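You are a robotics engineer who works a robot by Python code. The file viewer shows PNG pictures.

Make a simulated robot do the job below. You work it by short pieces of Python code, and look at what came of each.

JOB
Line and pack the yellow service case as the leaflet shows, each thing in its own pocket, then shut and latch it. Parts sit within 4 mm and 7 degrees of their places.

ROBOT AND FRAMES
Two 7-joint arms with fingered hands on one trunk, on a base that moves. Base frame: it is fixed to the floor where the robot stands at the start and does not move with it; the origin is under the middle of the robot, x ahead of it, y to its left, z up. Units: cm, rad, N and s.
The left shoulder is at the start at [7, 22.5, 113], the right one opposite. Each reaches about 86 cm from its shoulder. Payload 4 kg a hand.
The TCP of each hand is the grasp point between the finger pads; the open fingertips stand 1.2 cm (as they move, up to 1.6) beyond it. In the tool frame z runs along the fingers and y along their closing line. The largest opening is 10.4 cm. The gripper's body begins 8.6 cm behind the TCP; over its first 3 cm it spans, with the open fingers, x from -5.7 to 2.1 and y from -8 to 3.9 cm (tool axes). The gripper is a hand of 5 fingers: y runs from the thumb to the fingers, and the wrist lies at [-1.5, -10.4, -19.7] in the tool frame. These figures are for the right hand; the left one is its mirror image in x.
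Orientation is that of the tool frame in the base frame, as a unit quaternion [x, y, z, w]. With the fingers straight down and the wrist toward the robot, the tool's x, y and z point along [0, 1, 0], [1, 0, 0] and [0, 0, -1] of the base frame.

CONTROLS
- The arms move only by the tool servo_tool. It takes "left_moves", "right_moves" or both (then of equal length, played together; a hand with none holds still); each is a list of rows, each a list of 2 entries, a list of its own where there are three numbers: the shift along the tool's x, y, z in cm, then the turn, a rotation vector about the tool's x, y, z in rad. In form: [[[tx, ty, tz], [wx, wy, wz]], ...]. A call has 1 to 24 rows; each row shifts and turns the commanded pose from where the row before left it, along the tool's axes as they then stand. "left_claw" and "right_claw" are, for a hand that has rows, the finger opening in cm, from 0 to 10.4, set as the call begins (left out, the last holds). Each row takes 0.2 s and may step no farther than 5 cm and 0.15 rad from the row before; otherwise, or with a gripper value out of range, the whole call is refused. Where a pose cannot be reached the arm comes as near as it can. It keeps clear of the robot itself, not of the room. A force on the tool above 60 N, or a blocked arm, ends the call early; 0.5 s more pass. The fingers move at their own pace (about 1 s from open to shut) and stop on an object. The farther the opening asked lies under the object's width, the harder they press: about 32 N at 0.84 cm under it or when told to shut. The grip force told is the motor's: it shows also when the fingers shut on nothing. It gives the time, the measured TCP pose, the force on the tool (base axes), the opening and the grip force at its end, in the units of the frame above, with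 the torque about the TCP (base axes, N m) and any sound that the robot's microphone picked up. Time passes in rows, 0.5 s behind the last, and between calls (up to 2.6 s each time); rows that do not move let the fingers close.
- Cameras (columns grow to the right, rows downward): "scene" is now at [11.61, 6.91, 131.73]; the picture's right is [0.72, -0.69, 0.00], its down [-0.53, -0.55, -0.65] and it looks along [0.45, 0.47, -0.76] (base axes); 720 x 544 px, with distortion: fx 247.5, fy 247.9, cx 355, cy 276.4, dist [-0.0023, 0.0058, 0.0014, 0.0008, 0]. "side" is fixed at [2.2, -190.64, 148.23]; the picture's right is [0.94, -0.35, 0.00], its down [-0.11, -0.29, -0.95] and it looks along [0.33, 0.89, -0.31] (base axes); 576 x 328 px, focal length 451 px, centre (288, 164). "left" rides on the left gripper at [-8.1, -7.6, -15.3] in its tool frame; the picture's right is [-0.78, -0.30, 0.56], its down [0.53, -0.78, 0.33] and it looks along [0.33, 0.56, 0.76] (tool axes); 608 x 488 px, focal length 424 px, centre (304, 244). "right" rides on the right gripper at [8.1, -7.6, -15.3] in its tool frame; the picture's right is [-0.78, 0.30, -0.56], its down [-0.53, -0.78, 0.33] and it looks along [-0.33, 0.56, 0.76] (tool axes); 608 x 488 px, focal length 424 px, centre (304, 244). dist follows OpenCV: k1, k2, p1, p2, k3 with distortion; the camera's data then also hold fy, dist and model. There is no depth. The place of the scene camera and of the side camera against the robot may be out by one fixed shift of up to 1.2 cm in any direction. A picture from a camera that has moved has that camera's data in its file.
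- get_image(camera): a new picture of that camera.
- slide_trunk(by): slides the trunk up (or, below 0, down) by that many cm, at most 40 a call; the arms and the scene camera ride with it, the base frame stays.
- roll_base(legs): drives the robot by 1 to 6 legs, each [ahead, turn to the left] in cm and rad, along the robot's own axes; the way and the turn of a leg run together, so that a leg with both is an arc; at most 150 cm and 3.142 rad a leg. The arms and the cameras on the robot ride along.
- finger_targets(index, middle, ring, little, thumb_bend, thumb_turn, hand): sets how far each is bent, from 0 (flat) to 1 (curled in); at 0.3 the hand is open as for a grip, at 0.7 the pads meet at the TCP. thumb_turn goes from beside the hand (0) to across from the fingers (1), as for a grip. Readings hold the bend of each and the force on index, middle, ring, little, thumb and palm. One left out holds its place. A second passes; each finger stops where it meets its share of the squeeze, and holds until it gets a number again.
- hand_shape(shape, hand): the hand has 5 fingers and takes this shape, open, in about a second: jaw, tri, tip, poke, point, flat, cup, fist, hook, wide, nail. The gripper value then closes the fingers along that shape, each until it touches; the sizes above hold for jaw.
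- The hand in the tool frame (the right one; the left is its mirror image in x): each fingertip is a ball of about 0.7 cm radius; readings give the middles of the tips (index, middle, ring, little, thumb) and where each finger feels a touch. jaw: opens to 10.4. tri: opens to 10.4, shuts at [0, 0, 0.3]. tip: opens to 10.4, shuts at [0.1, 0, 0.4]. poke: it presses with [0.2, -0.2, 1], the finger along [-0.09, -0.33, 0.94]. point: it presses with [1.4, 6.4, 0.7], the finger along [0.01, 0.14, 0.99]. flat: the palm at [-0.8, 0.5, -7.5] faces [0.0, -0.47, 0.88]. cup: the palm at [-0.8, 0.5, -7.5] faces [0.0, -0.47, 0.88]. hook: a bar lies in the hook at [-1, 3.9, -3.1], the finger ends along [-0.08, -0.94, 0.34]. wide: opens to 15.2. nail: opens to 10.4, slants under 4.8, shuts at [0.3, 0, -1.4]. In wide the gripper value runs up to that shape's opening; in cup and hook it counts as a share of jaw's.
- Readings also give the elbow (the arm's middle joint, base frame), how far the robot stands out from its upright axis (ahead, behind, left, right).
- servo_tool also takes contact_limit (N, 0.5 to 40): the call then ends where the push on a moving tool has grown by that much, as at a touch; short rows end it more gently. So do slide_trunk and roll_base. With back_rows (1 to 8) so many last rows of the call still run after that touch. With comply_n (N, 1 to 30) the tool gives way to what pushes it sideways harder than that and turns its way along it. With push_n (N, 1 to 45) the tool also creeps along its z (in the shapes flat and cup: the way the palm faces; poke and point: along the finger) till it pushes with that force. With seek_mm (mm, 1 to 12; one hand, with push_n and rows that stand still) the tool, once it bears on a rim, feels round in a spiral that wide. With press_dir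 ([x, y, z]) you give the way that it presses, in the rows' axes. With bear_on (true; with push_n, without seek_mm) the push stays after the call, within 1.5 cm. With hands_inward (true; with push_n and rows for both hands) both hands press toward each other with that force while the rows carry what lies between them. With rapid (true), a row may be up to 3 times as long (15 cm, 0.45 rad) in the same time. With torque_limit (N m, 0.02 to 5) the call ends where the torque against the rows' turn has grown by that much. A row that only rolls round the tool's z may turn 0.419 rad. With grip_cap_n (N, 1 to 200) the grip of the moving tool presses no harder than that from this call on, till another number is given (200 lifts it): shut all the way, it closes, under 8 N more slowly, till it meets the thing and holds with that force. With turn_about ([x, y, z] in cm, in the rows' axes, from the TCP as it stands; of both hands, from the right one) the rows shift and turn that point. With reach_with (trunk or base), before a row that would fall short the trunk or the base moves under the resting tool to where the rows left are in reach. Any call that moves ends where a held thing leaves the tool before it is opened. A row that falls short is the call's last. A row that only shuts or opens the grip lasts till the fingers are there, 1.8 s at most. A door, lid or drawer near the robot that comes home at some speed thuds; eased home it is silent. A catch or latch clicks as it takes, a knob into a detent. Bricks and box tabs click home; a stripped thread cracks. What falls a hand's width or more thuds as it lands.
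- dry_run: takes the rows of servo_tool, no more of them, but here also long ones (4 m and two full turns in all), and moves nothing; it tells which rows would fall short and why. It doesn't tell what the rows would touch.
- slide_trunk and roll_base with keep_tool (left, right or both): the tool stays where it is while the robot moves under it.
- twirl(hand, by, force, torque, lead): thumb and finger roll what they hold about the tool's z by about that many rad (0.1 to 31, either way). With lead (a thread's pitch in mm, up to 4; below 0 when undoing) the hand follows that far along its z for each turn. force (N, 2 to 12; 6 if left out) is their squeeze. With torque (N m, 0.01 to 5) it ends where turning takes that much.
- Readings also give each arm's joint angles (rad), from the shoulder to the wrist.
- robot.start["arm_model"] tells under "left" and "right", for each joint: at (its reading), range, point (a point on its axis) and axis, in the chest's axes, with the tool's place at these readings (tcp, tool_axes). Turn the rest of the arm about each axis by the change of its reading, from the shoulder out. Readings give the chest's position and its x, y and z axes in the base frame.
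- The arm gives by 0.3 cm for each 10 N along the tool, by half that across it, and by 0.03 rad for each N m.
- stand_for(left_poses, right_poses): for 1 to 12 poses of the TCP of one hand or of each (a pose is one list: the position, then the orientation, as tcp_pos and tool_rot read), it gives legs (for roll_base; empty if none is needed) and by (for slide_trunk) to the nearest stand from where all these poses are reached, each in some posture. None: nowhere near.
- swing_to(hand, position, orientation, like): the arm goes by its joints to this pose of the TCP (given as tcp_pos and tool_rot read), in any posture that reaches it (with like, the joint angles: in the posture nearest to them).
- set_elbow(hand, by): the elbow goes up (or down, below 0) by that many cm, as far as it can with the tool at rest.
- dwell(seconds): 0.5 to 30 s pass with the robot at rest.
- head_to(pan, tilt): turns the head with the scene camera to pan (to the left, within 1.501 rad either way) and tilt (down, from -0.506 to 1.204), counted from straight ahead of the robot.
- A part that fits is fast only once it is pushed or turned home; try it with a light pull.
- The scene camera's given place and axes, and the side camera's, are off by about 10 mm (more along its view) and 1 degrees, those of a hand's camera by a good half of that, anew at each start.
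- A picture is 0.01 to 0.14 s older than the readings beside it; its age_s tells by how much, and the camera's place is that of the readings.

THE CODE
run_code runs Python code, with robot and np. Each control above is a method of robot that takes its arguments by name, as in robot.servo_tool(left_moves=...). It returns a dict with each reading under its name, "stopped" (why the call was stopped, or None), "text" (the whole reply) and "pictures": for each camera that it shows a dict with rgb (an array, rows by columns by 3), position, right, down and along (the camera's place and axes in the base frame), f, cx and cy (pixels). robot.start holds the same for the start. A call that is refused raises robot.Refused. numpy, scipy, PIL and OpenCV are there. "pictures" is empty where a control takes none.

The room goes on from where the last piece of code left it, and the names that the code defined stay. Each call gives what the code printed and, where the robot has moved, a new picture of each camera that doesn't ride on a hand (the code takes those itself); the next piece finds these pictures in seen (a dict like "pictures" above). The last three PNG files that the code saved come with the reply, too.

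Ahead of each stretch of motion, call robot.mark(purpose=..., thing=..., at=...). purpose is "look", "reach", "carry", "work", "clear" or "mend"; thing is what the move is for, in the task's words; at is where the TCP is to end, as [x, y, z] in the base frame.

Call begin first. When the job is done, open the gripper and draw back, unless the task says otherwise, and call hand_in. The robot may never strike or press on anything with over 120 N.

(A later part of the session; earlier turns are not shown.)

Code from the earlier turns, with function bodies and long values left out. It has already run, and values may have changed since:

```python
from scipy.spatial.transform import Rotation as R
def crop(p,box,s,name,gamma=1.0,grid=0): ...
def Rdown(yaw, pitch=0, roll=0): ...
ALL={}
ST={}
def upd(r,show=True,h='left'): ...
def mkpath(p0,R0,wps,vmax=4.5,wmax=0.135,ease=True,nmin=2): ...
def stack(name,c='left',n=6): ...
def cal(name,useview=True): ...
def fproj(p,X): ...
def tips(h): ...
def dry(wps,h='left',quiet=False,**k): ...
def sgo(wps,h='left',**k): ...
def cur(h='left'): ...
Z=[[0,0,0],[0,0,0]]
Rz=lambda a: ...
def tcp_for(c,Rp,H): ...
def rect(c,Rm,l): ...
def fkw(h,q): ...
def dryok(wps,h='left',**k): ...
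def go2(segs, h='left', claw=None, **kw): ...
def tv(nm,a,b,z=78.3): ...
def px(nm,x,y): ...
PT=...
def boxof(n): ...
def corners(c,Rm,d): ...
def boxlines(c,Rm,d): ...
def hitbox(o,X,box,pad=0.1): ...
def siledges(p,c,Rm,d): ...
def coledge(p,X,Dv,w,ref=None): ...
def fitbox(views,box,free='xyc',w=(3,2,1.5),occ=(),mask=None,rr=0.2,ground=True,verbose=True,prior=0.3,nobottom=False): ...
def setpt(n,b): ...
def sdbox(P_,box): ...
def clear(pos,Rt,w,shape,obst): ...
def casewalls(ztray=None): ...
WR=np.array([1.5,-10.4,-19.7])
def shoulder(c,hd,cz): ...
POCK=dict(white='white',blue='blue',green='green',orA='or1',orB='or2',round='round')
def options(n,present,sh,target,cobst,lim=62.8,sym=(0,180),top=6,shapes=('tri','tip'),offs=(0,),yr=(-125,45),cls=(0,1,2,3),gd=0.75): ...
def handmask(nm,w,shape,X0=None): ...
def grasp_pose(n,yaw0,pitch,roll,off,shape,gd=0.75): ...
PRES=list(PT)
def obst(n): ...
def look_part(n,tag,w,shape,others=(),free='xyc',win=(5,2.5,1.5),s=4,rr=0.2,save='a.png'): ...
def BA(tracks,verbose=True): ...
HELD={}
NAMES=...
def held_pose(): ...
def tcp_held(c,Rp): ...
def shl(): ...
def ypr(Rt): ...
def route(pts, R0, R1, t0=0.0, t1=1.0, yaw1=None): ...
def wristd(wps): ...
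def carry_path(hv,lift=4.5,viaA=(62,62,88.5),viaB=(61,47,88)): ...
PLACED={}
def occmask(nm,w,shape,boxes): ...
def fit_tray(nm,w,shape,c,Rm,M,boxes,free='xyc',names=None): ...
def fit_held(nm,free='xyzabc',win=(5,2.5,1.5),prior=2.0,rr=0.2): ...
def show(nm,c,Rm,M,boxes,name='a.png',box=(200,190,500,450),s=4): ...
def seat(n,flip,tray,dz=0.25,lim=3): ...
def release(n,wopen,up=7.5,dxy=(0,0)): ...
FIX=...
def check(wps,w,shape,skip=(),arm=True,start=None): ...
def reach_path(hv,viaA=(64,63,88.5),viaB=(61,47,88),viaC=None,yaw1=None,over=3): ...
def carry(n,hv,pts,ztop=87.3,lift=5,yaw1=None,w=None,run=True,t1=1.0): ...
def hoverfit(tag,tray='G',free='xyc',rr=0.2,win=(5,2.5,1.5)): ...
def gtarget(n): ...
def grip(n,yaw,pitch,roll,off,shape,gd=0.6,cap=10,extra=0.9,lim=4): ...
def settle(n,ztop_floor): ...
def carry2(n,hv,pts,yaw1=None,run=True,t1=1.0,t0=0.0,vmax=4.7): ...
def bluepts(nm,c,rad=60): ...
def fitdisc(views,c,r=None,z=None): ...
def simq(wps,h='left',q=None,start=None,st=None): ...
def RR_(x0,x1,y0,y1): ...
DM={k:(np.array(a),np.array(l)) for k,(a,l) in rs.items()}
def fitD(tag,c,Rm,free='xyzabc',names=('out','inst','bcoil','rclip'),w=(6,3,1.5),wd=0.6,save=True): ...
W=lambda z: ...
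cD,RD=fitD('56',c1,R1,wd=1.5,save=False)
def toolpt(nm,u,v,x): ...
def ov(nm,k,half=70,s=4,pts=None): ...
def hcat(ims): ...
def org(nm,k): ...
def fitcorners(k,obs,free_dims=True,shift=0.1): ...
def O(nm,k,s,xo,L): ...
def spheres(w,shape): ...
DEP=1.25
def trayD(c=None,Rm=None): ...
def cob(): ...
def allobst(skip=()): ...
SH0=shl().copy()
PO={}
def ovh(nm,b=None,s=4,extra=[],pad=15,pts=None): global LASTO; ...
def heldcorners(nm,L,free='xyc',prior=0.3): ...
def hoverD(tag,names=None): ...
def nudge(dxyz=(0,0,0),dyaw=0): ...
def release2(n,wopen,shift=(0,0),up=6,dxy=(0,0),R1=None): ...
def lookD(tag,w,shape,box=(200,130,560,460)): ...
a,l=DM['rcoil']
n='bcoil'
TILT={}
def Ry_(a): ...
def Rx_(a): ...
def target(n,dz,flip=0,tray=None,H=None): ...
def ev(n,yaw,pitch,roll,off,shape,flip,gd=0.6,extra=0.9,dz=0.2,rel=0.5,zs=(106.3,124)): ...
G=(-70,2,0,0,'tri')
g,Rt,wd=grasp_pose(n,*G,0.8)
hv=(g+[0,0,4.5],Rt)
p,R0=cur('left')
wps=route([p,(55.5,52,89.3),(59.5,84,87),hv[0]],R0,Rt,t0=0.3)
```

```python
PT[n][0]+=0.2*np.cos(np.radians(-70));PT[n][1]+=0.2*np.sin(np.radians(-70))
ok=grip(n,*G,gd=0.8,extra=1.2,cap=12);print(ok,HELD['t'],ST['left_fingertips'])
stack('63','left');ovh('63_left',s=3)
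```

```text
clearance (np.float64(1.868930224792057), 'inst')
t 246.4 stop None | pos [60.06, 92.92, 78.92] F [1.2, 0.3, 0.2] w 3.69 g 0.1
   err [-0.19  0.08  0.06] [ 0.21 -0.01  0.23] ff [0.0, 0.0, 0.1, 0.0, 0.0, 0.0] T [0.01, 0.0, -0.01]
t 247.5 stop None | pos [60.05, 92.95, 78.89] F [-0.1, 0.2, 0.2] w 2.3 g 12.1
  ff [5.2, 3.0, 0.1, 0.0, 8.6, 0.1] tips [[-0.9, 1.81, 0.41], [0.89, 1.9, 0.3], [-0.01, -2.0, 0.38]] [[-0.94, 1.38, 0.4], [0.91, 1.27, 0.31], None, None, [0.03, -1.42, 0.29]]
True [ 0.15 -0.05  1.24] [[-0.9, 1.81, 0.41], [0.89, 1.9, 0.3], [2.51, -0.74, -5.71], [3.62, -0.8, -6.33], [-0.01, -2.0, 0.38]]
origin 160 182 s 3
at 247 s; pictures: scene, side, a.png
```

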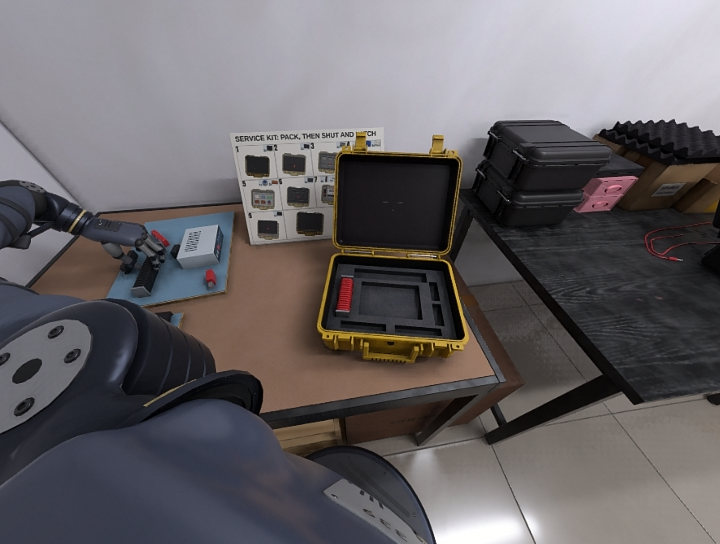

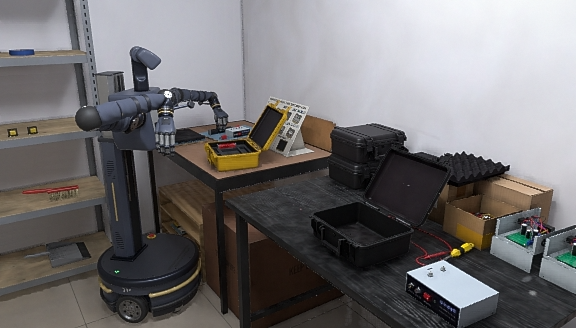

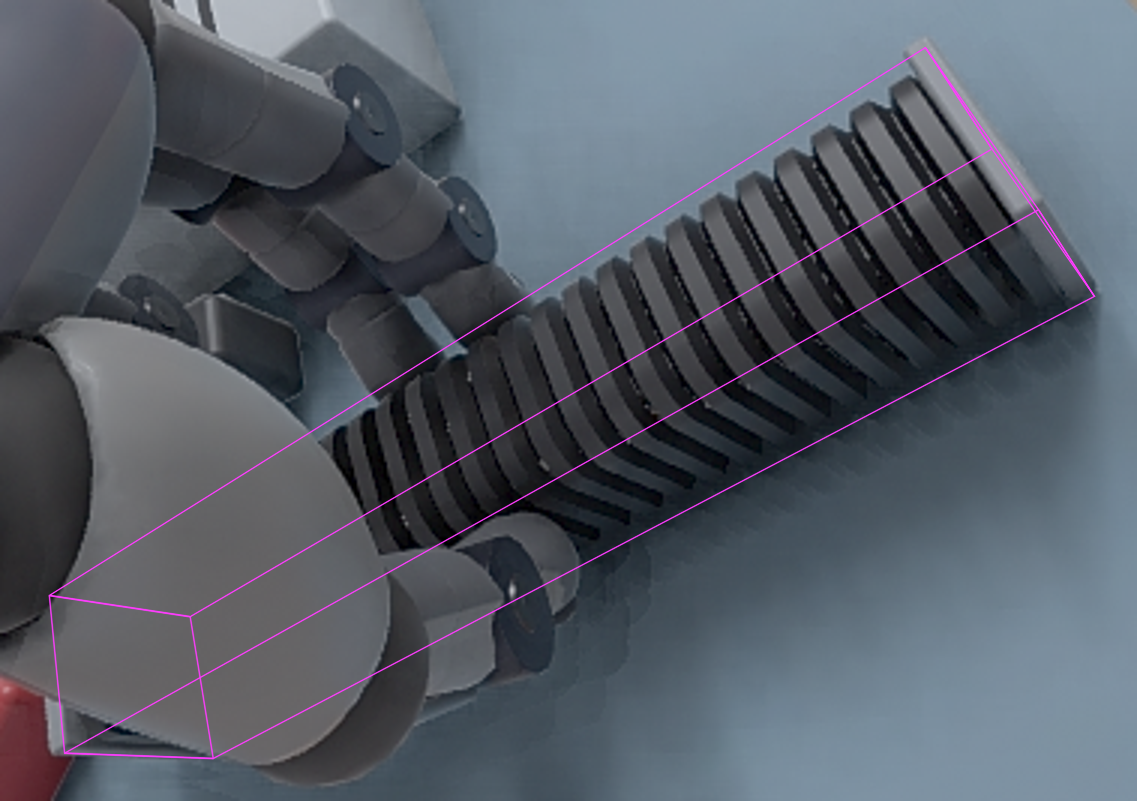

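```python
heldcorners('63_left',[((-1,-1,1),926,38),((-1,1,1),1037,205),((-1,1,0),1098,288),((1,1,1),48,756)],free='xyzc',prior=0.15)
PRES.remove(n)
hv=tcp_held(*target(n,DEP+1.4,90));print(hv[0],ypr(hv[1]),HELD['t'])
pts=[(58,84,87.5),(56,62,89.5),(57.5,44,89.5)]
carry(n,hv,pts,yaw1=0,ztop=88.5,run=False)
```

```text
held shift [-0.07  0.05  0.31] rot [-0.    0.   -0.03] res [-0.66  0.06  0.72 -0.8  -0.73  1.25  0.97 -0.27]
[59.84 30.92 85.18] [-0.05 11.84  0.02] [ 0.11 -0.11  0.93]
wrist (np.float64(20.8), np.float64(60.1), 20) | nearest [(1.17, 'tray', '100%'), (1.39, 'wB', '100%'), (1.43, 'p_rcoil', '97%'), (1.81, 'lid', '100%'), (2.46, 'inst', '0%')]
22 rows
left hand would fall short: row 12, 13, 14, 15, 16, 17, 18, 19 (row 12: joint 4 at its end (1 is at the shoulder); short by 1.4 cm and 0.035 rad; another posture of the arm reaches the last pose; with reach_with the robot looks for a place from which the rows are in reach)
left fingertips at the last pose, as now bent (base frame): [[61.7, 30.0, 85.1], [61.8, 31.8, 85.3], [58.0, 33.4, 90.6], [57.8, 34.5, 91.3], [58.0, 30.9, 84.5]]
Traceback (most recent call last):
  File "code148", line 5, in <module>
    carry(n,hv,pts,yaw1=0,ztop=88.5,run=False)
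    ~~~~~^^^^^^^^^^^^^^^^^^^^^^^^^^^^^^^^^^^^^
  File "code74", line 16, in carry
    if 'every row is in reach' not in t: print(t);raise RuntimeError('reach')
                                                  ^^^^^^^^^^^^^^^^^^^^^^^^^^^
RuntimeError: reach
at 247 s; pictures: scene, side
```

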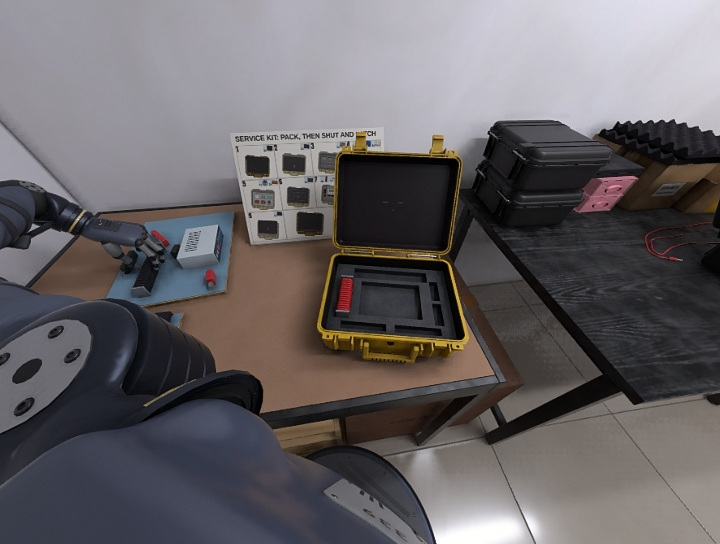

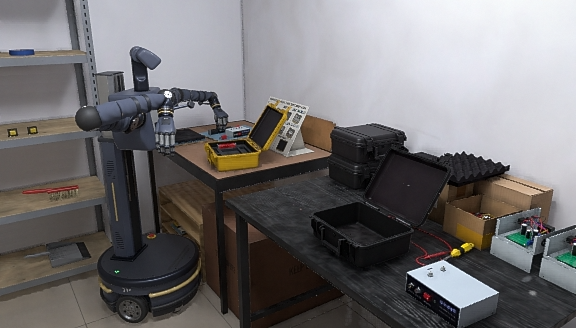

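```python
nudge((0,0,-0.2))
hv=tcp_held(*target(n,DEP+1.4,90));p,Rt=cur('left')
wps=[(p+[0,0,5],Rt),(np.array([60,82,87.5]),Rdown(-64,2,0)),(np.array([61.5,62,89.5]),Rdown(-42,1,0)),(np.array([61,46,89.5]),Rdown(-18,2,0)),(np.array([60,34,88.5]),Rdown(-2,9,0)),(hv[0]+[0,0.3,1.8],hv[1]),hv]
check(wps,HELD['wd'],'tri',skip=('table',));print(dry(wps))
```

```text
wrist (np.float64(26.8), np.float64(60.1), 20) | nearest [(1.17, 'tray', '100%'), (1.43, 'p_rcoil', '97%'), (1.56, 'wB', '100%'), (1.93, 'lid', '100%'), (2.2, 'wL', '88%')]
20 rows: every row is in reach
True
at 247 s; pictures: scene, side
```

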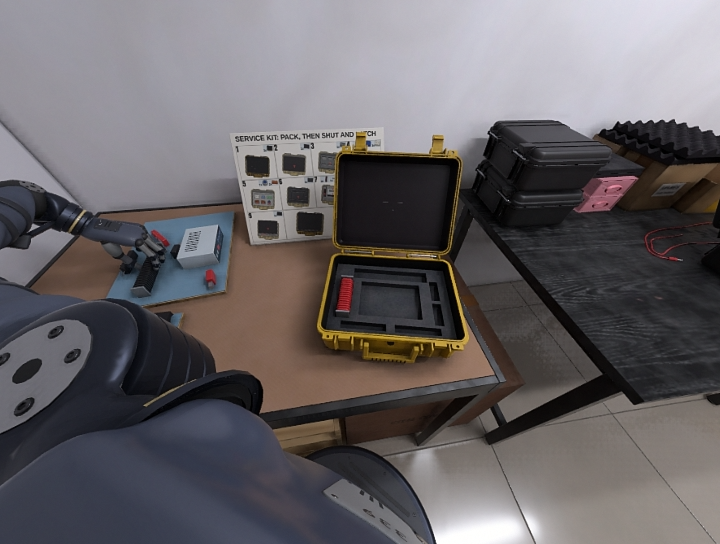

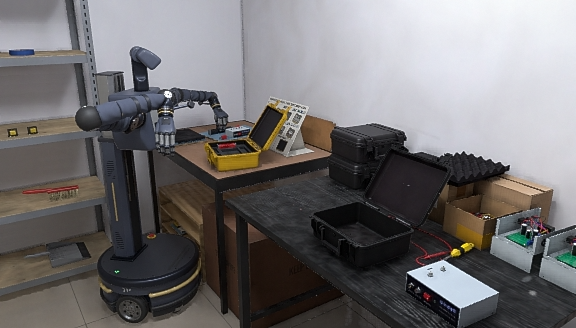

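```python
wps[0]=(p+[0,0,6],Rt)
robot.mark(purpose="carry",thing=NAMES[n],at=hv[0].tolist())
r=sgo(wps,vmax=4.3);print(r['left_finger forces'])
stack('64','left');nm='64_left'
cg,Rg=fit_tray(nm,HELD['wd'],HELD['shape'],cD,RD,DM,[held_pose()]+list(PLACED.values()))
ovh(nm,extra=[rect(cg+Rg@a,Rg,l) for a,l in DM.values()],pad=35,s=3)
```

```text
t 252.0 stop None | pos [59.95, 30.93, 85.2] F [0.4, -0.5, -1.4] w 2.11 g 11.4
   err [ 0.02  0.06 -0.13] [0.04 0.19 0.11] q [ 1.33  0.79 -1.43  2.26  0.59 -1.93  1.78] elb [56.13, 61.39, 100.13] chest z 106.01
[6.8, 4.5, 0.0, 0.0, 11.5, 0.0]
tray shift [-0.12  0.03  0.  ] yaw -0.03
origin 139 161 s 3
at 252 s; pictures: scene, side, a.png
```

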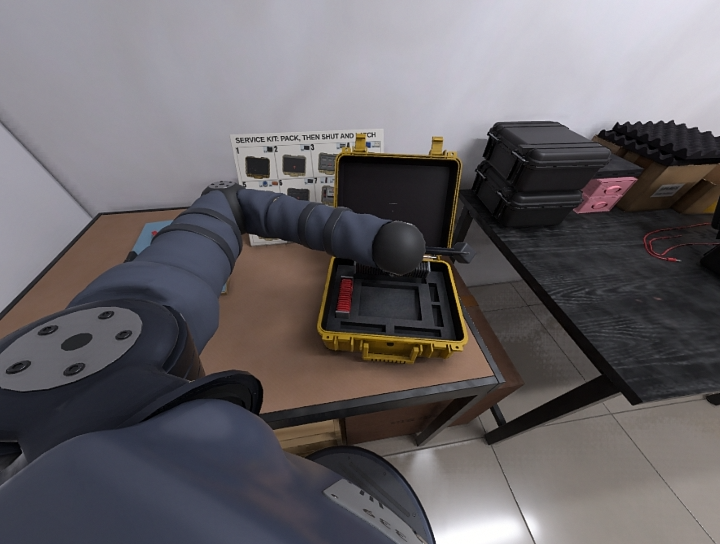

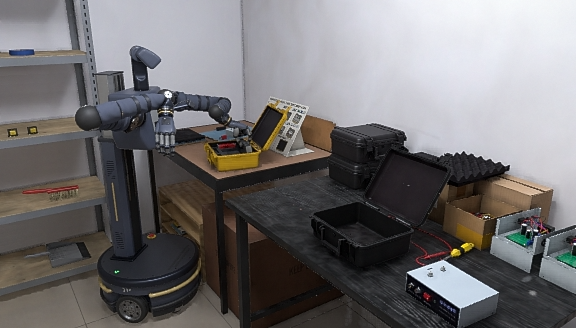

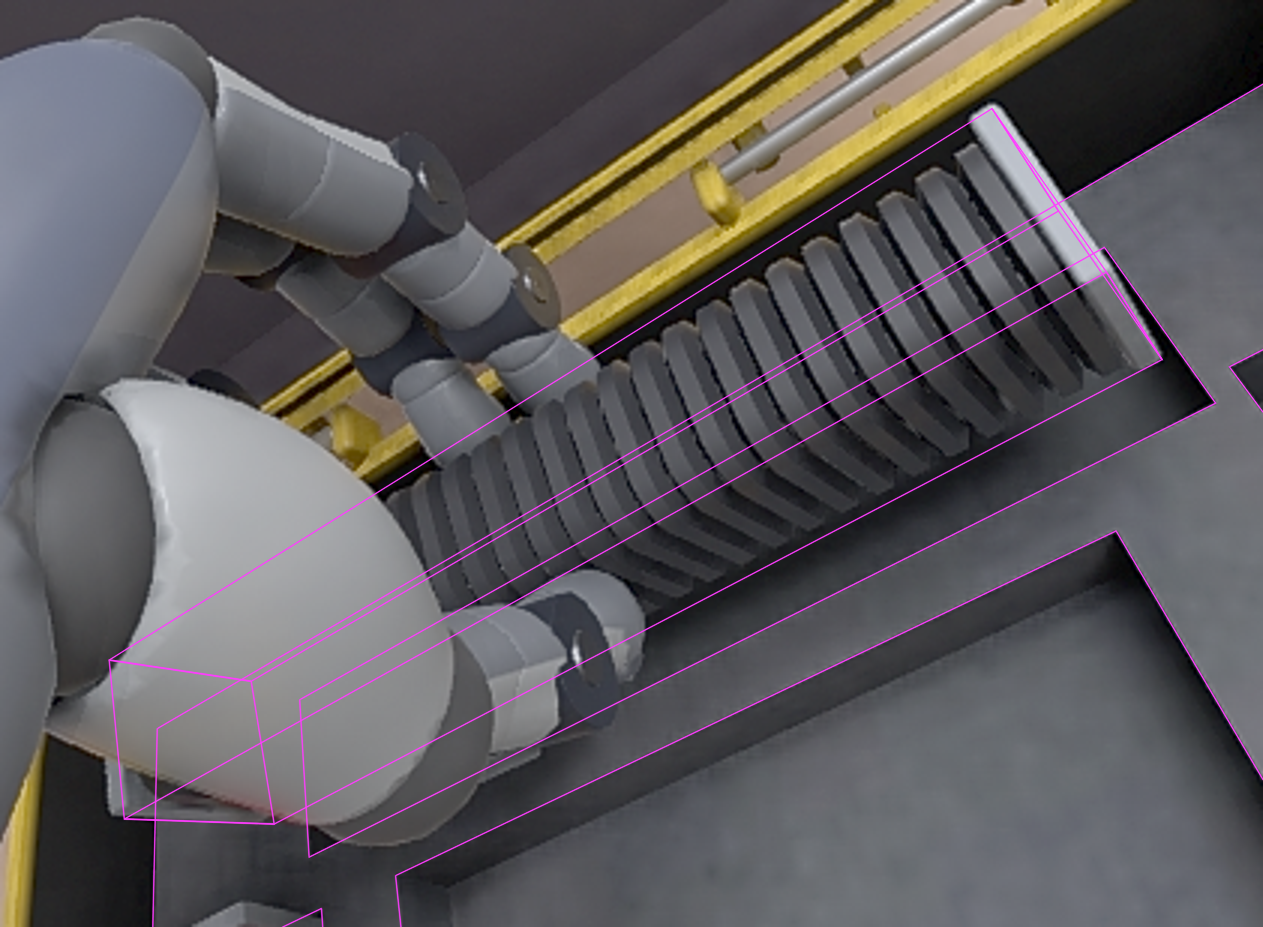

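```python
nudge((0,0.05,0))
r,dz=seat(n,90,trayD(cg,Rg),dz=0.4);print(r['left_touch'])
stack('65','left');ovh('65_left',extra=[rect(cg+Rg@a,Rg,l) for a,l in DM.values()],pad=35,s=3)
```

```text
tips above plate [1.94 1.94 1.3 ]
t 253.7 stop None | pos [59.76, 30.72, 83.13] F [0.4, 0.4, -1.0] w 2.11 g 11.7
   err [ 0.12 -0.19  0.17] [ 0.13 -0.14 -0.24] ff [7.3, 4.4, 0.1, 0.0, 11.3, 0.1] T [-0.02, 0.02, -0.01]
part vs seat [ 0.12 -0.19  0.57] [ 0.13 -0.14 -0.24]
[[-0.94, 1.34, 0.38], [0.78, 1.33, 0.28], None, None, [-0.12, -1.43, 0.36]]
origin 139 162 s 3
at 254 s; pictures: scene, side, a.png
```

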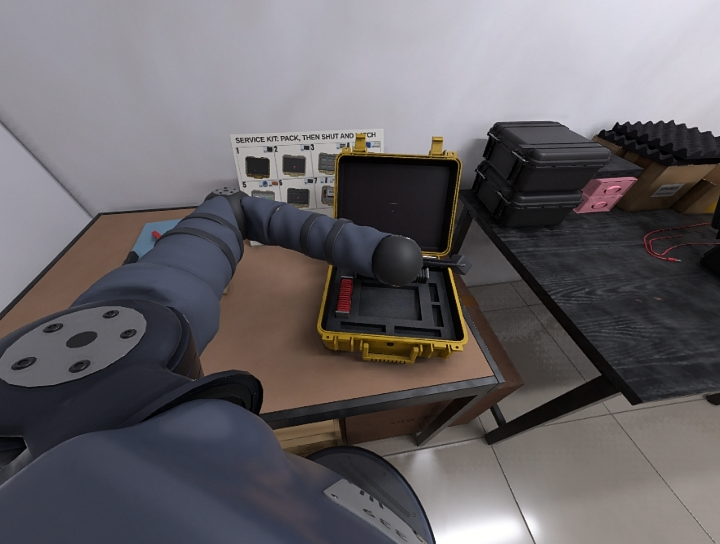

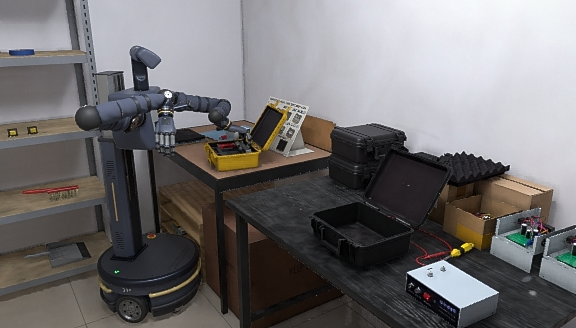

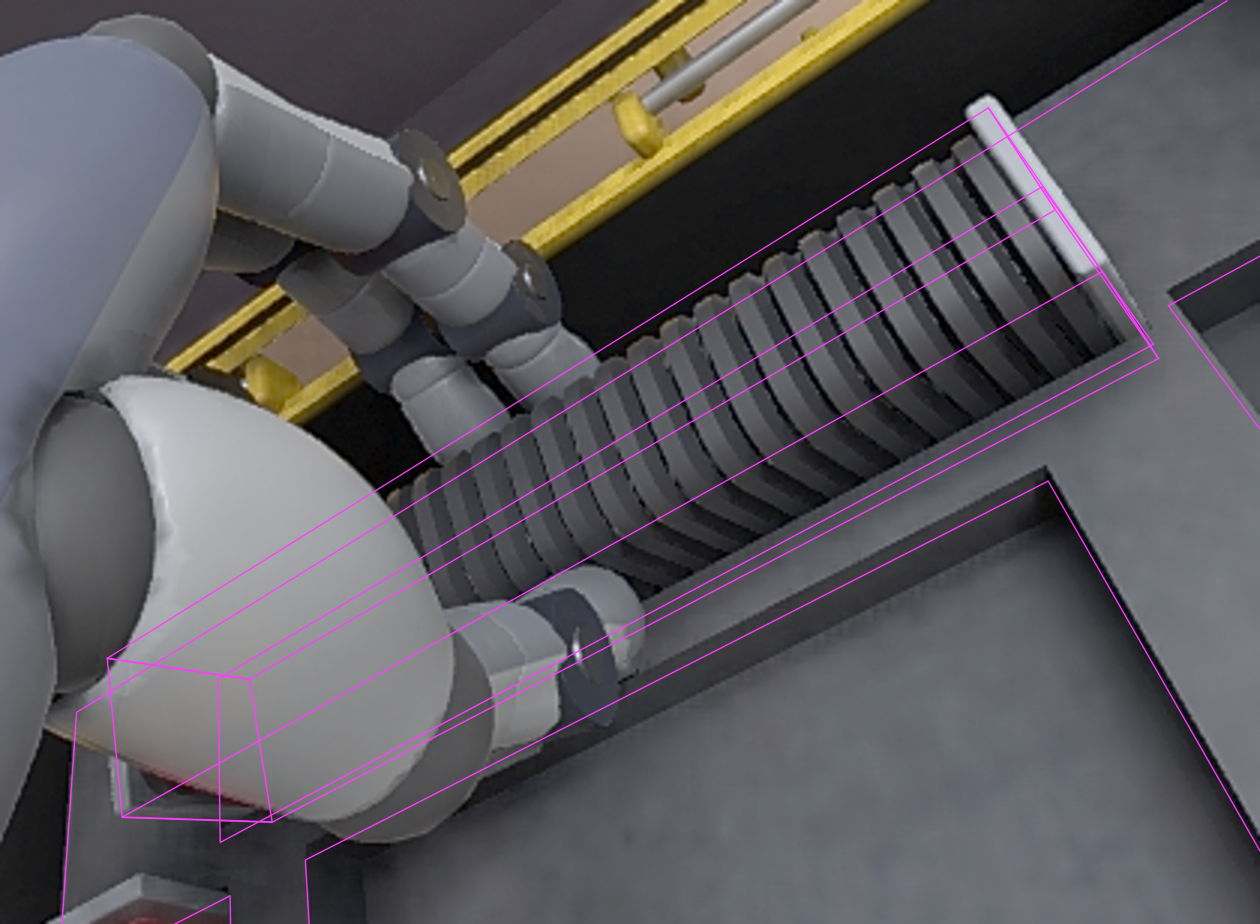

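```python
p,Rt=cur('left')
r=release2(n,3.1,shift=(-0.08,0),up=5.8,dxy=(1.2,2),R1=Rdown(-3,3,0))
a,l=DM['bcoil'];PLACED['bcoil']=(cD+RD@a+[0,0,-DEP+3.45/2],RD@Rz(90),PLACED['bcoil'][2])
cg,Rg=lookD('66',3.1,'tri',box=(208,130,608,488))
```

```text
t 256.0 stop None | pos [60.81, 32.81, 89.04] F [0.1, 0.4, 0.5] w 3.06 g 0.1
[]
tray shift [ 0.   -0.14 -0.  ] yaw 0.03
at 256 s; pictures: scene, side, a.png
```

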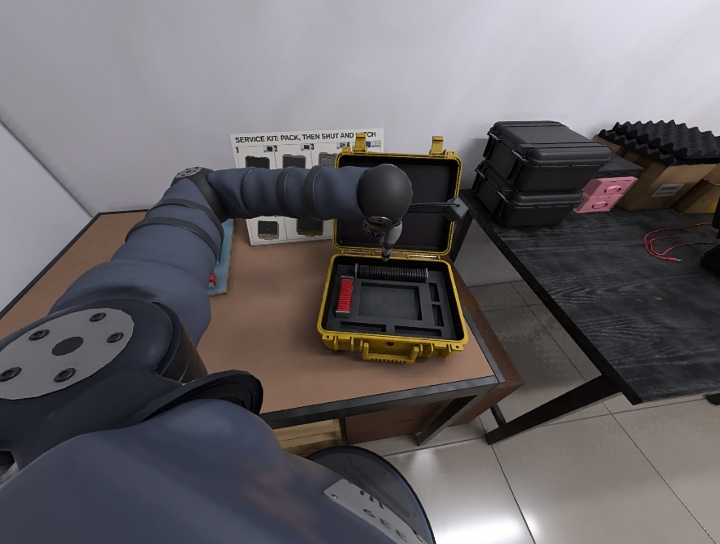

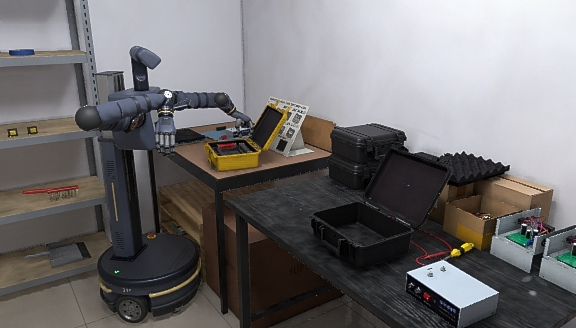

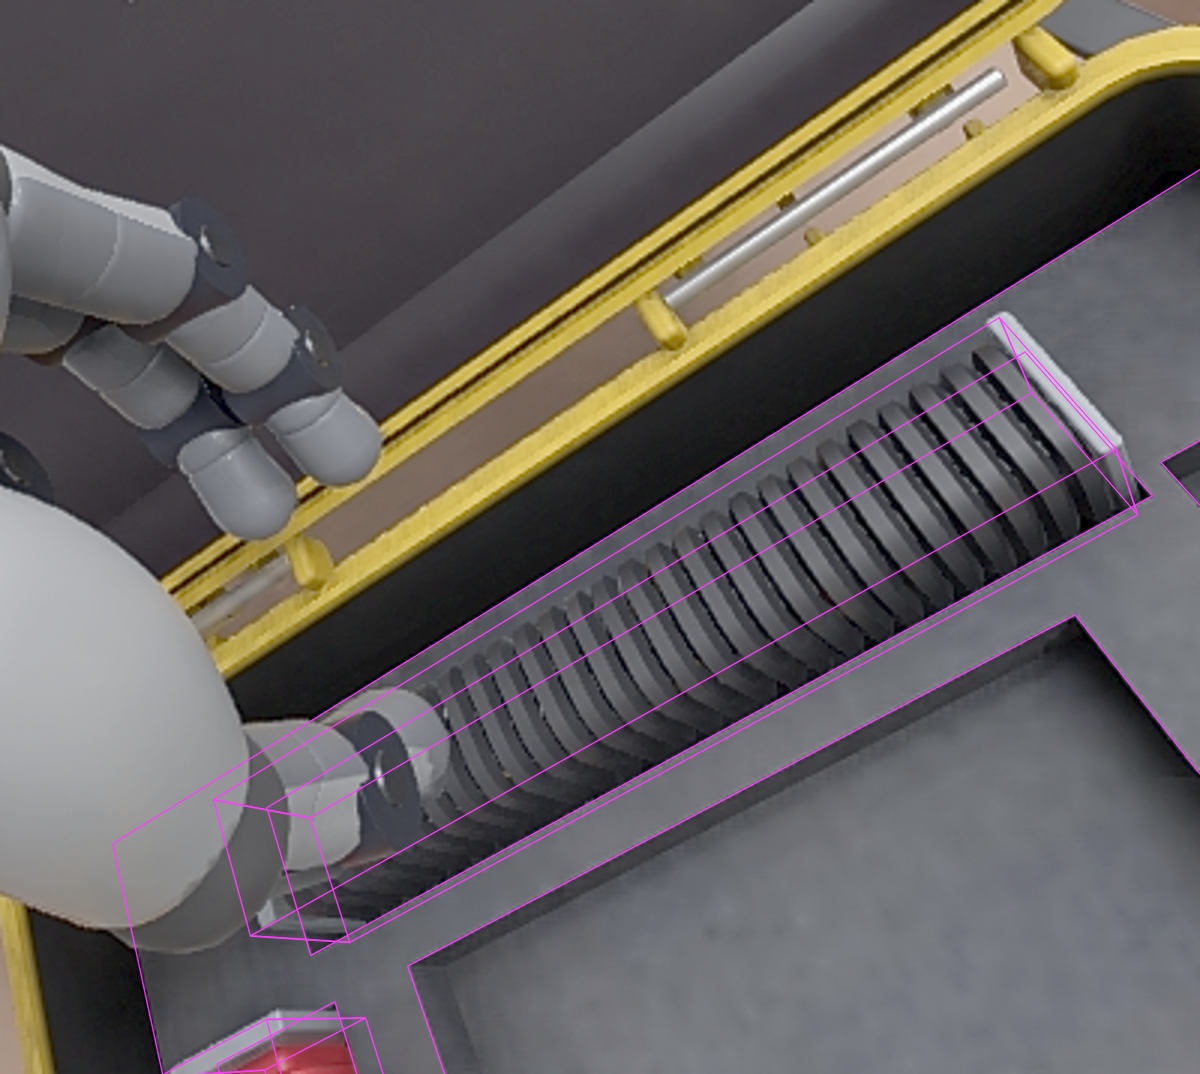

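```python
c=boxof('inst')[0];L=[]
for nm in ALL:
    if nm.endswith('left') or nm.endswith('right'):
        cm=cal(nm);d=(c-cm['position'])@cm['along'];u,v=fproj(cm,c)[0];dv=cm['position']-c
        if d>5 and -30<u<640 and -30<v<520: L.append(nm);print(nm,round(d,1),round(u),round(v),'az',round(np.degrees(np.arctan2(dv[1],dv[0]))),'el',round(np.degrees(np.arcsin(dv[2]/np.linalg.norm(dv)))))
stack('66','scene');crop(ALL['61_scene'] if '61_scene' in ALL else ALL['46_scene'],(190,250,270,330),10,'b.png',gamma=0.7)
```

```text
0_left 74.2 182 265 az -136 el 36
3_left 56.0 306 305 az -156 el 53
5_left 40.5 554 280 az 173 el 62
7_left 43.8 591 115 az 161 el 50
15_left 44.0 592 113 az 161 el 49
21_left 52.4 28 436 az -115 el 25
22_left 30.6 227 291 az -171 el 43
25_left 55.0 2 467 az -106 el 18
30_left 24.7 229 448 az -4 el 47
36_left 51.5 4 341 az -115 el 23
51_left 50.0 -18 469 az -107 el 21
62_left 31.3 248 241 az 144 el 40
63_left 28.1 200 216 az 145 el 34
64_left 48.1 -28 495 az -108 el 18
66_left 47.7 -7 517 az -107 el 23
at 256 s; pictures: b.png
```

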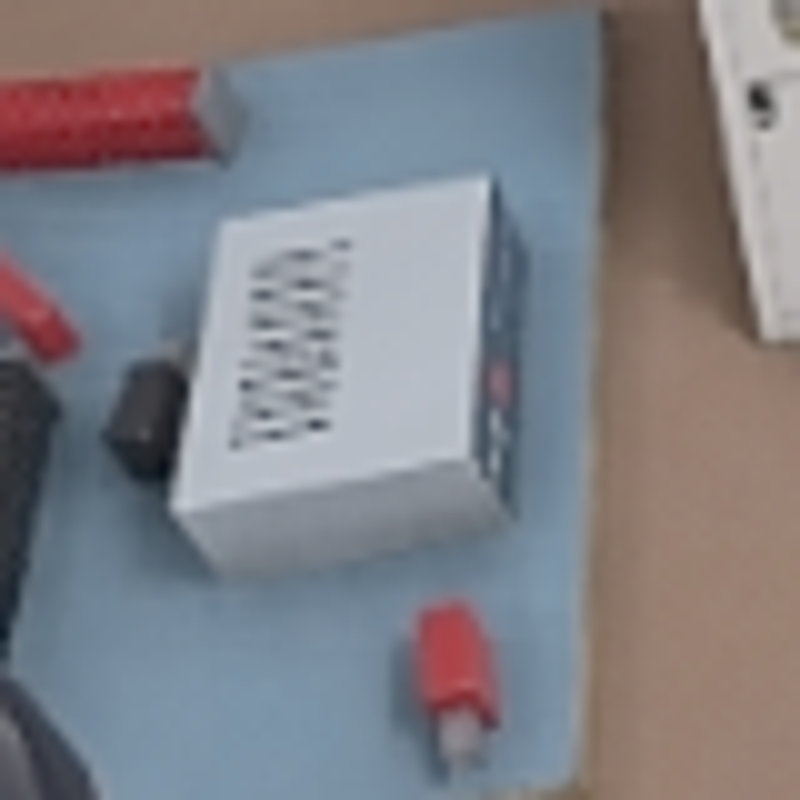

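```python
n='inst';PT[n][3:]=[12.77,8.78,4.47]
G=(110,0,0,0,'tri')
for gd in(0.6,0.9):
    a,b=ev(n,*G,-90,gd=gd,dz=0.25,rel=0.4,extra=1.4)
g,Rt,wd=grasp_pose(n,*G,0.7);hv=(g+[0,0,4.0],Rt);p,R0=cur('left')
wps=[(np.array([61,45,90]),Rdown(0,0,0)),(np.array([62.5,62,89.5]),Rdown(25,0,0)),(np.array([66,78,87]),Rdown(85,0,0)),(hv[0]+[-0.7,-0.7,1.3],Rt),hv]
check(wps,10.2,'tri');print(dry(wps))
```

```text
inst 110 0 0 0 tri | pick [51.5, 56.5] 0.63 bclip | place [-0.  0. -0.] [28.4, 34.7] [28.5, 32.0] [(0.14, 'bcoil'), (2.15, 'tray'), (3.72, 'wB')]
inst 110 0 0 0 tri | pick [51.6, 56.7] 0.33 bclip | place [-0.  0. -0.] [28.5, 34.8] [28.5, 32.2] [(-0.07, 'bcoil'), (1.85, 'tray'), (3.63, 'wB')]
wrist (np.float64(27.1), np.float64(51.3), 20) | nearest [(-0.2, 'lid', '0%'), (2.87, 'inst', '100%'), (4.51, 'bclip', '100%'), (5.04, 'wB', '0%'), (5.27, 'p_rcoil', '10%')]
20 rows: every row is in reach
True
at 256 s; pictures: scene, side
```

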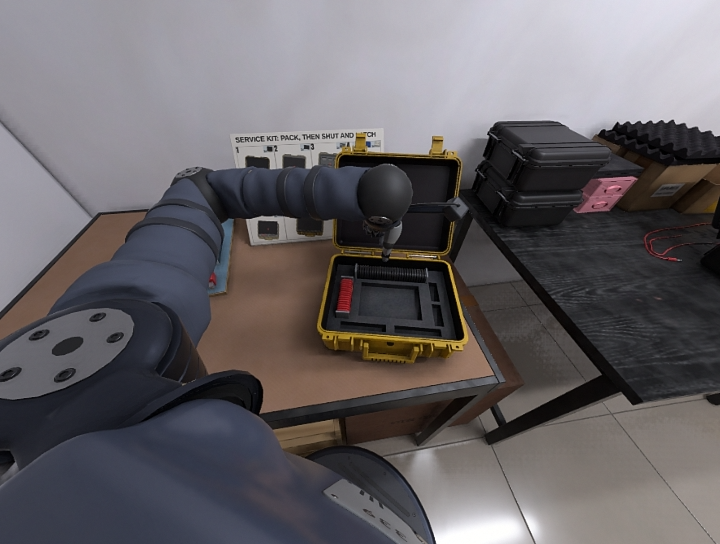

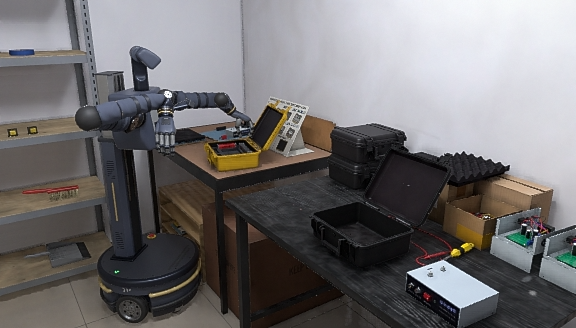

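```python
wps=[(np.array([58.8,37,90.2]),Rdown(-8,1,0)),(np.array([59.2,47,90.5]),Rdown(-8,0,0)),(np.array([62.5,62,89.5]),Rdown(25,0,0)),(np.array([66,78,87]),Rdown(85,0,0)),(hv[0]+[-0.7,-0.7,1.3],Rt),hv]
pp,RR=mkpath(p,R0,wps)
check(wps[1:],10.3,'tri',start=wps[0]);print(wristd(wps));assert dry(wps)
robot.mark(purpose="reach",thing=NAMES[n],at=g.tolist())
r=sgo(wps,claw=10.3)
look_part(n,'67',10.3,'tri',s=4)
ovh('67_left',boxof(n),s=3,pts=tips('left')[[0,1,4]],pad=30)
```

```text
wrist  | nearest [(1.67, 'lid', '13%'), (2.89, 'inst', '100%'), (4.51, 'bclip', '100%'), (5.58, 'wB', '0%'), (5.72, 'wL', '11%')]
(np.float64(25.5), np.float64(51.3), 20)
20 rows: every row is in reach
t 260.5 stop None | pos [69.43, 84.12, 84.19] F [0.0, -0.1, 0.6] w 9.62 g 0.0
   err [-0.28  0.15  0.05] [0.08 0.13 0.24] q [ 1.19  1.6  -1.26  1.42  1.07 -1.91  2.19] elb [42.15, 82.57, 106.04] chest z 105.74
  c [69.57 83.85 78.16] ypr [19.72  0.    0.  ] d [12.77  8.78  4.47] n 46 med 0.21
inst moved by [-0.05 -0.05  0.13]
origin 219 180 s 3
at 266 s; pictures: scene, side, a.png
```

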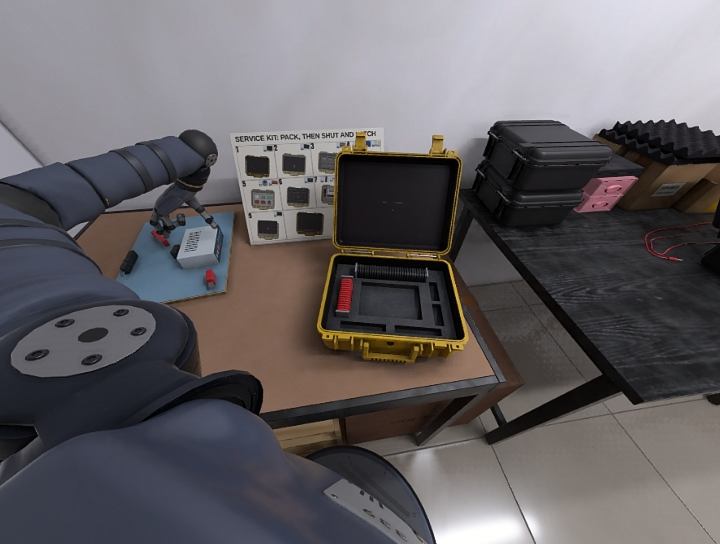

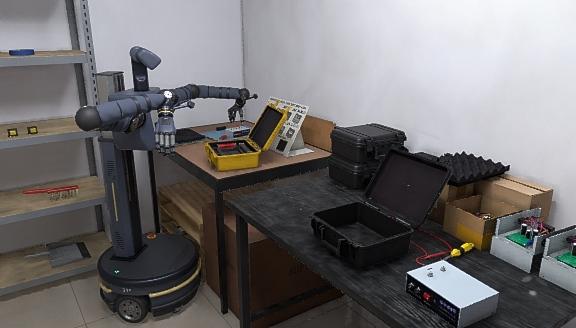

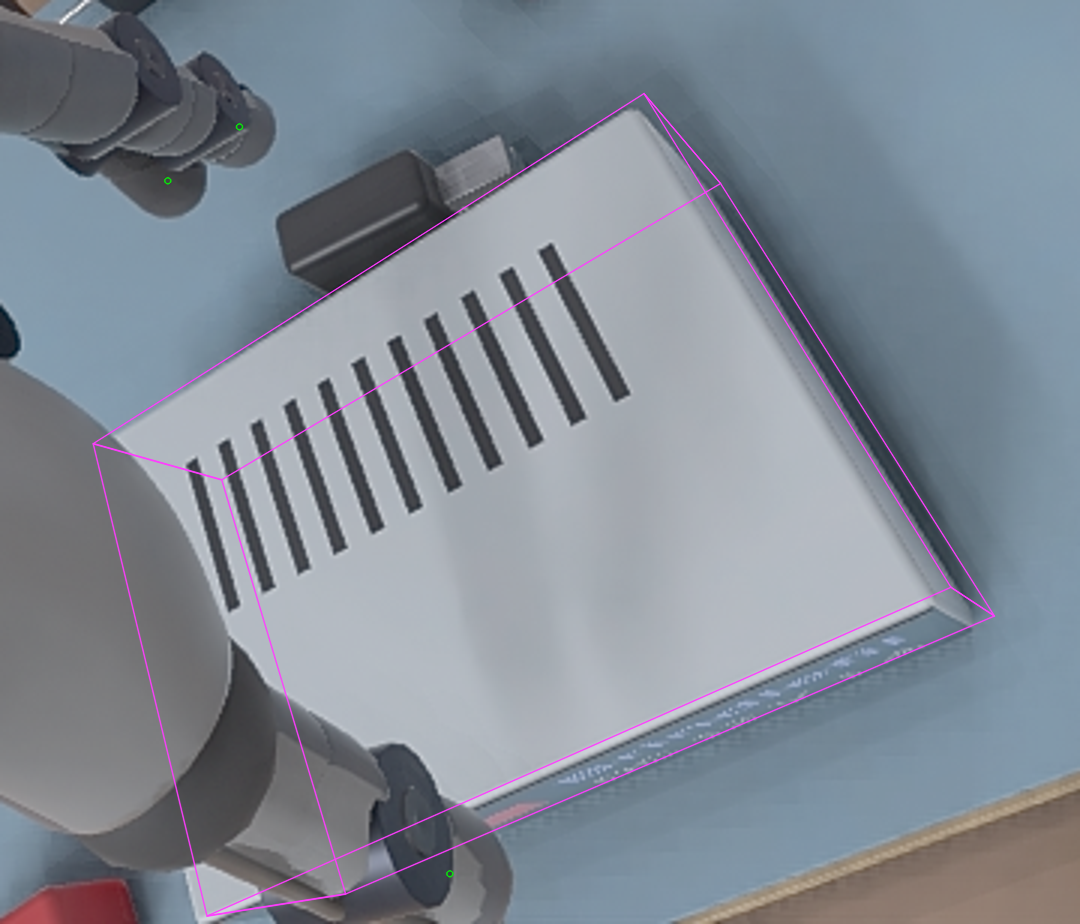

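```python
x0,y0,s=LASTO
obs=[('67_left',sg,x0+(u+.5)/s-.5,y0+(v+.5)/s-.5) for sg,u,v in[((1,1,1),638,106),((1,-1,1),940,601),((-1,-1,1),196,922),((1,-1,0),974,626)]]
x=fitcorners('inst',obs,free_dims=False,shift=0.01);PT['inst'][:3]=x[:3]
ovh('67_left',boxof(n),s=3,pts=tips('left')[[0,1,4]],pad=30)
print(ST['left_fingertips'],ST['left_bend'])
c,Rm,d=boxof(n);print((tips('left')[[0,1,4]]-c)@Rm)
```

```text
inst [69.39 83.72 19.41 12.77  8.78  4.47] shifts [ 0.  0. -0.] res 3.045613122844202
origin 217 184 s 3
[[-0.88, 5.78, 0.26], [0.84, 5.83, 0.38], [2.48, -0.67, -5.51], [3.6, -0.84, -6.23], [-0.03, -5.83, 0.19]] [0.31, 0.3, 0.95, 0.96, 0.35, 0.97]
[[ 0.87  6.14  5.71]
 [-0.85  6.18  5.59]
 [ 0.11 -5.47  5.75]]
at 269 s; pictures: a.png
```

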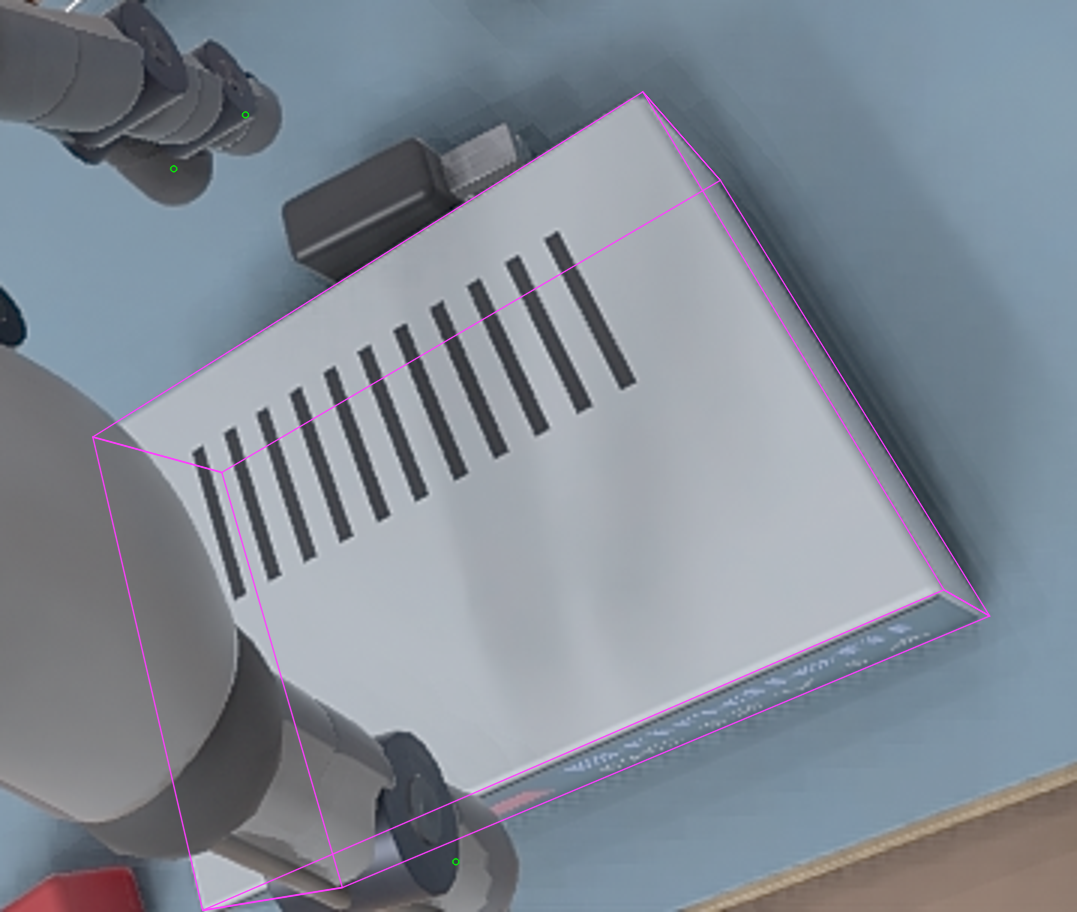

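```python
G=(110,0,0,-0.1,'tri')
ok=grip(n,*G,gd=0.75,extra=1.4,cap=20);print(ok,HELD['t'],ST['left_fingertips'])
stack('68','left');ovh('68_left',s=3,pad=20)
```

```text
clearance (np.float64(0.504289319550242), 'bclip')
t 272.9 stop None | pos [69.61, 83.82, 80.13] F [0.2, 0.3, 0.0] w 9.62 g 0.1
   err [ 0.06 -0.06  0.08] [ 0.04  0.1  -0.04] ff [0.1, 0.0, 0.0, 0.1, 0.1, 0.0] T [-0.02, 0.02, 0.02]
t 274.6 stop None | pos [69.62, 83.83, 80.16] F [-0.4, 0.4, 0.5] w 9.24 g 7.3
  ff [0.1, 1.2, 0.0, 0.1, 0.2, 0.1] tips [[-0.87, 5.3, 0.34], [0.96, 5.04, 0.38], [0.0, -5.32, 0.36]] [None, [0.96, 4.53, 0.45], None, None, None]
False [ 0.12 -0.03  1.94] [[-0.87, 5.3, 0.34], [0.96, 5.04, 0.38], [2.48, -0.67, -5.51], [3.6, -0.84, -6.23], [0.0, -5.32, 0.36]]
origin 175 154 s 3
at 275 s; pictures: scene, side, a.png
```

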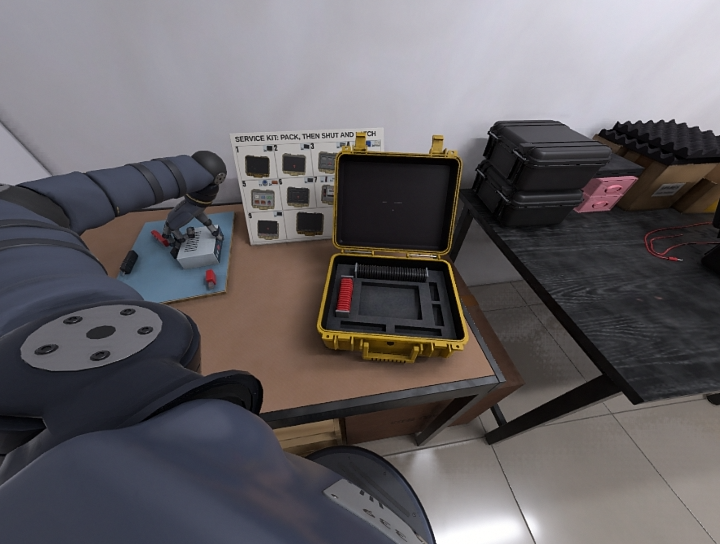

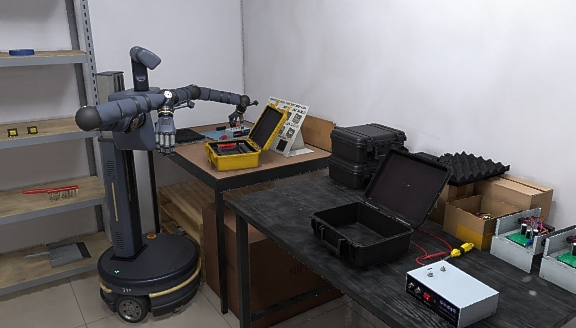

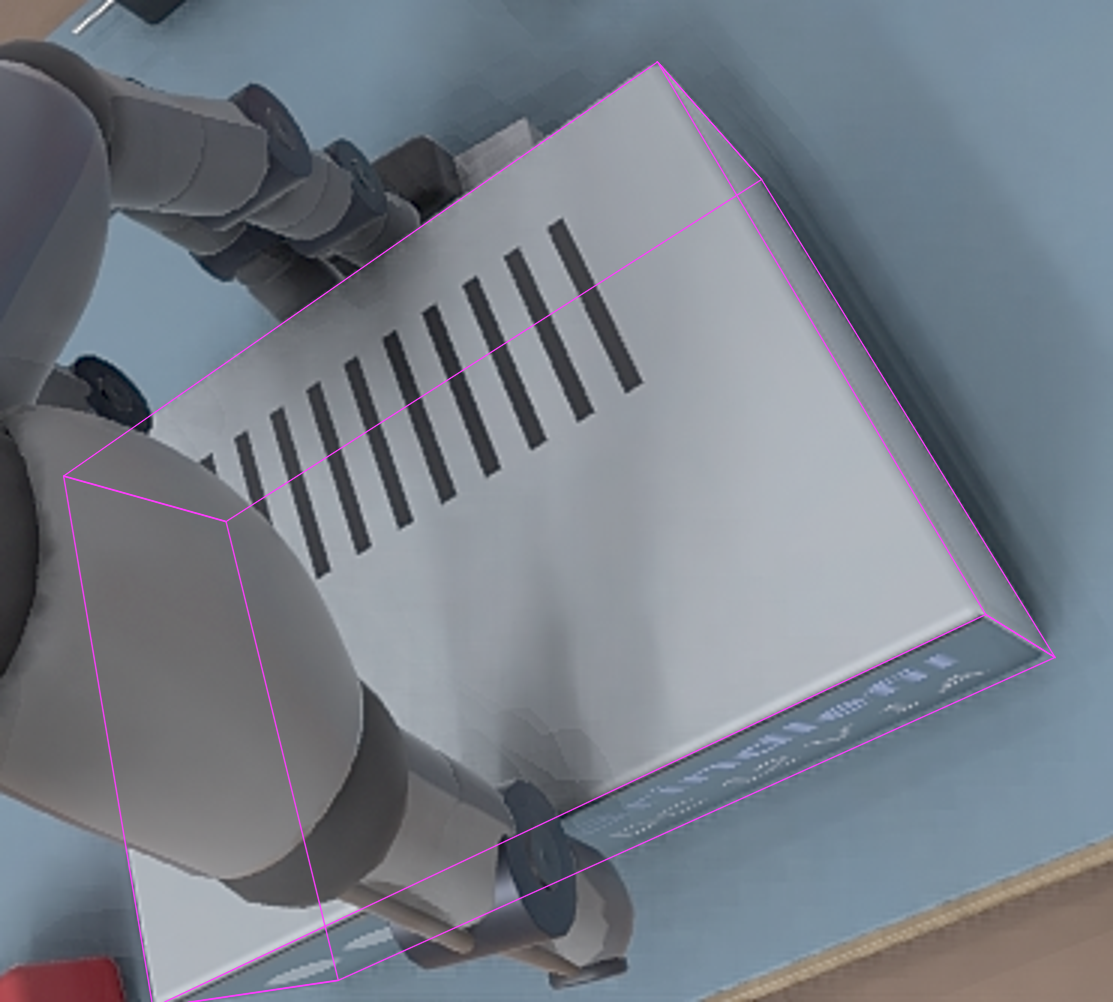

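```python
r=upd(robot.servo_tool(left_moves=[Z,Z,Z],left_claw=0,grip_cap_n=20))
print(r['left_finger forces'],r['left_fingertips'],r['left_touch'],r['left_bend'])
```

```text
t 275.6 stop None | pos [69.65, 83.78, 80.12] F [-1.3, -1.2, -0.2] w 8.99 g 20.1
[8.6, 9.1, 0.0, 0.0, 18.3, 0.1] [[-0.81, 5.0, 0.52], [0.88, 5.01, 0.4], [2.53, -0.7, -6.3], [3.58, -0.73, -6.87], [-0.02, -5.04, 0.29]] [[-0.83, 4.52, 0.08], [0.88, 4.48, 0.39], None, None, [-0.03, -4.51, -0.13]] [0.36, 0.37, 1.0, 1.0, 0.35, 0.98]
at 276 s; pictures: scene, side
```

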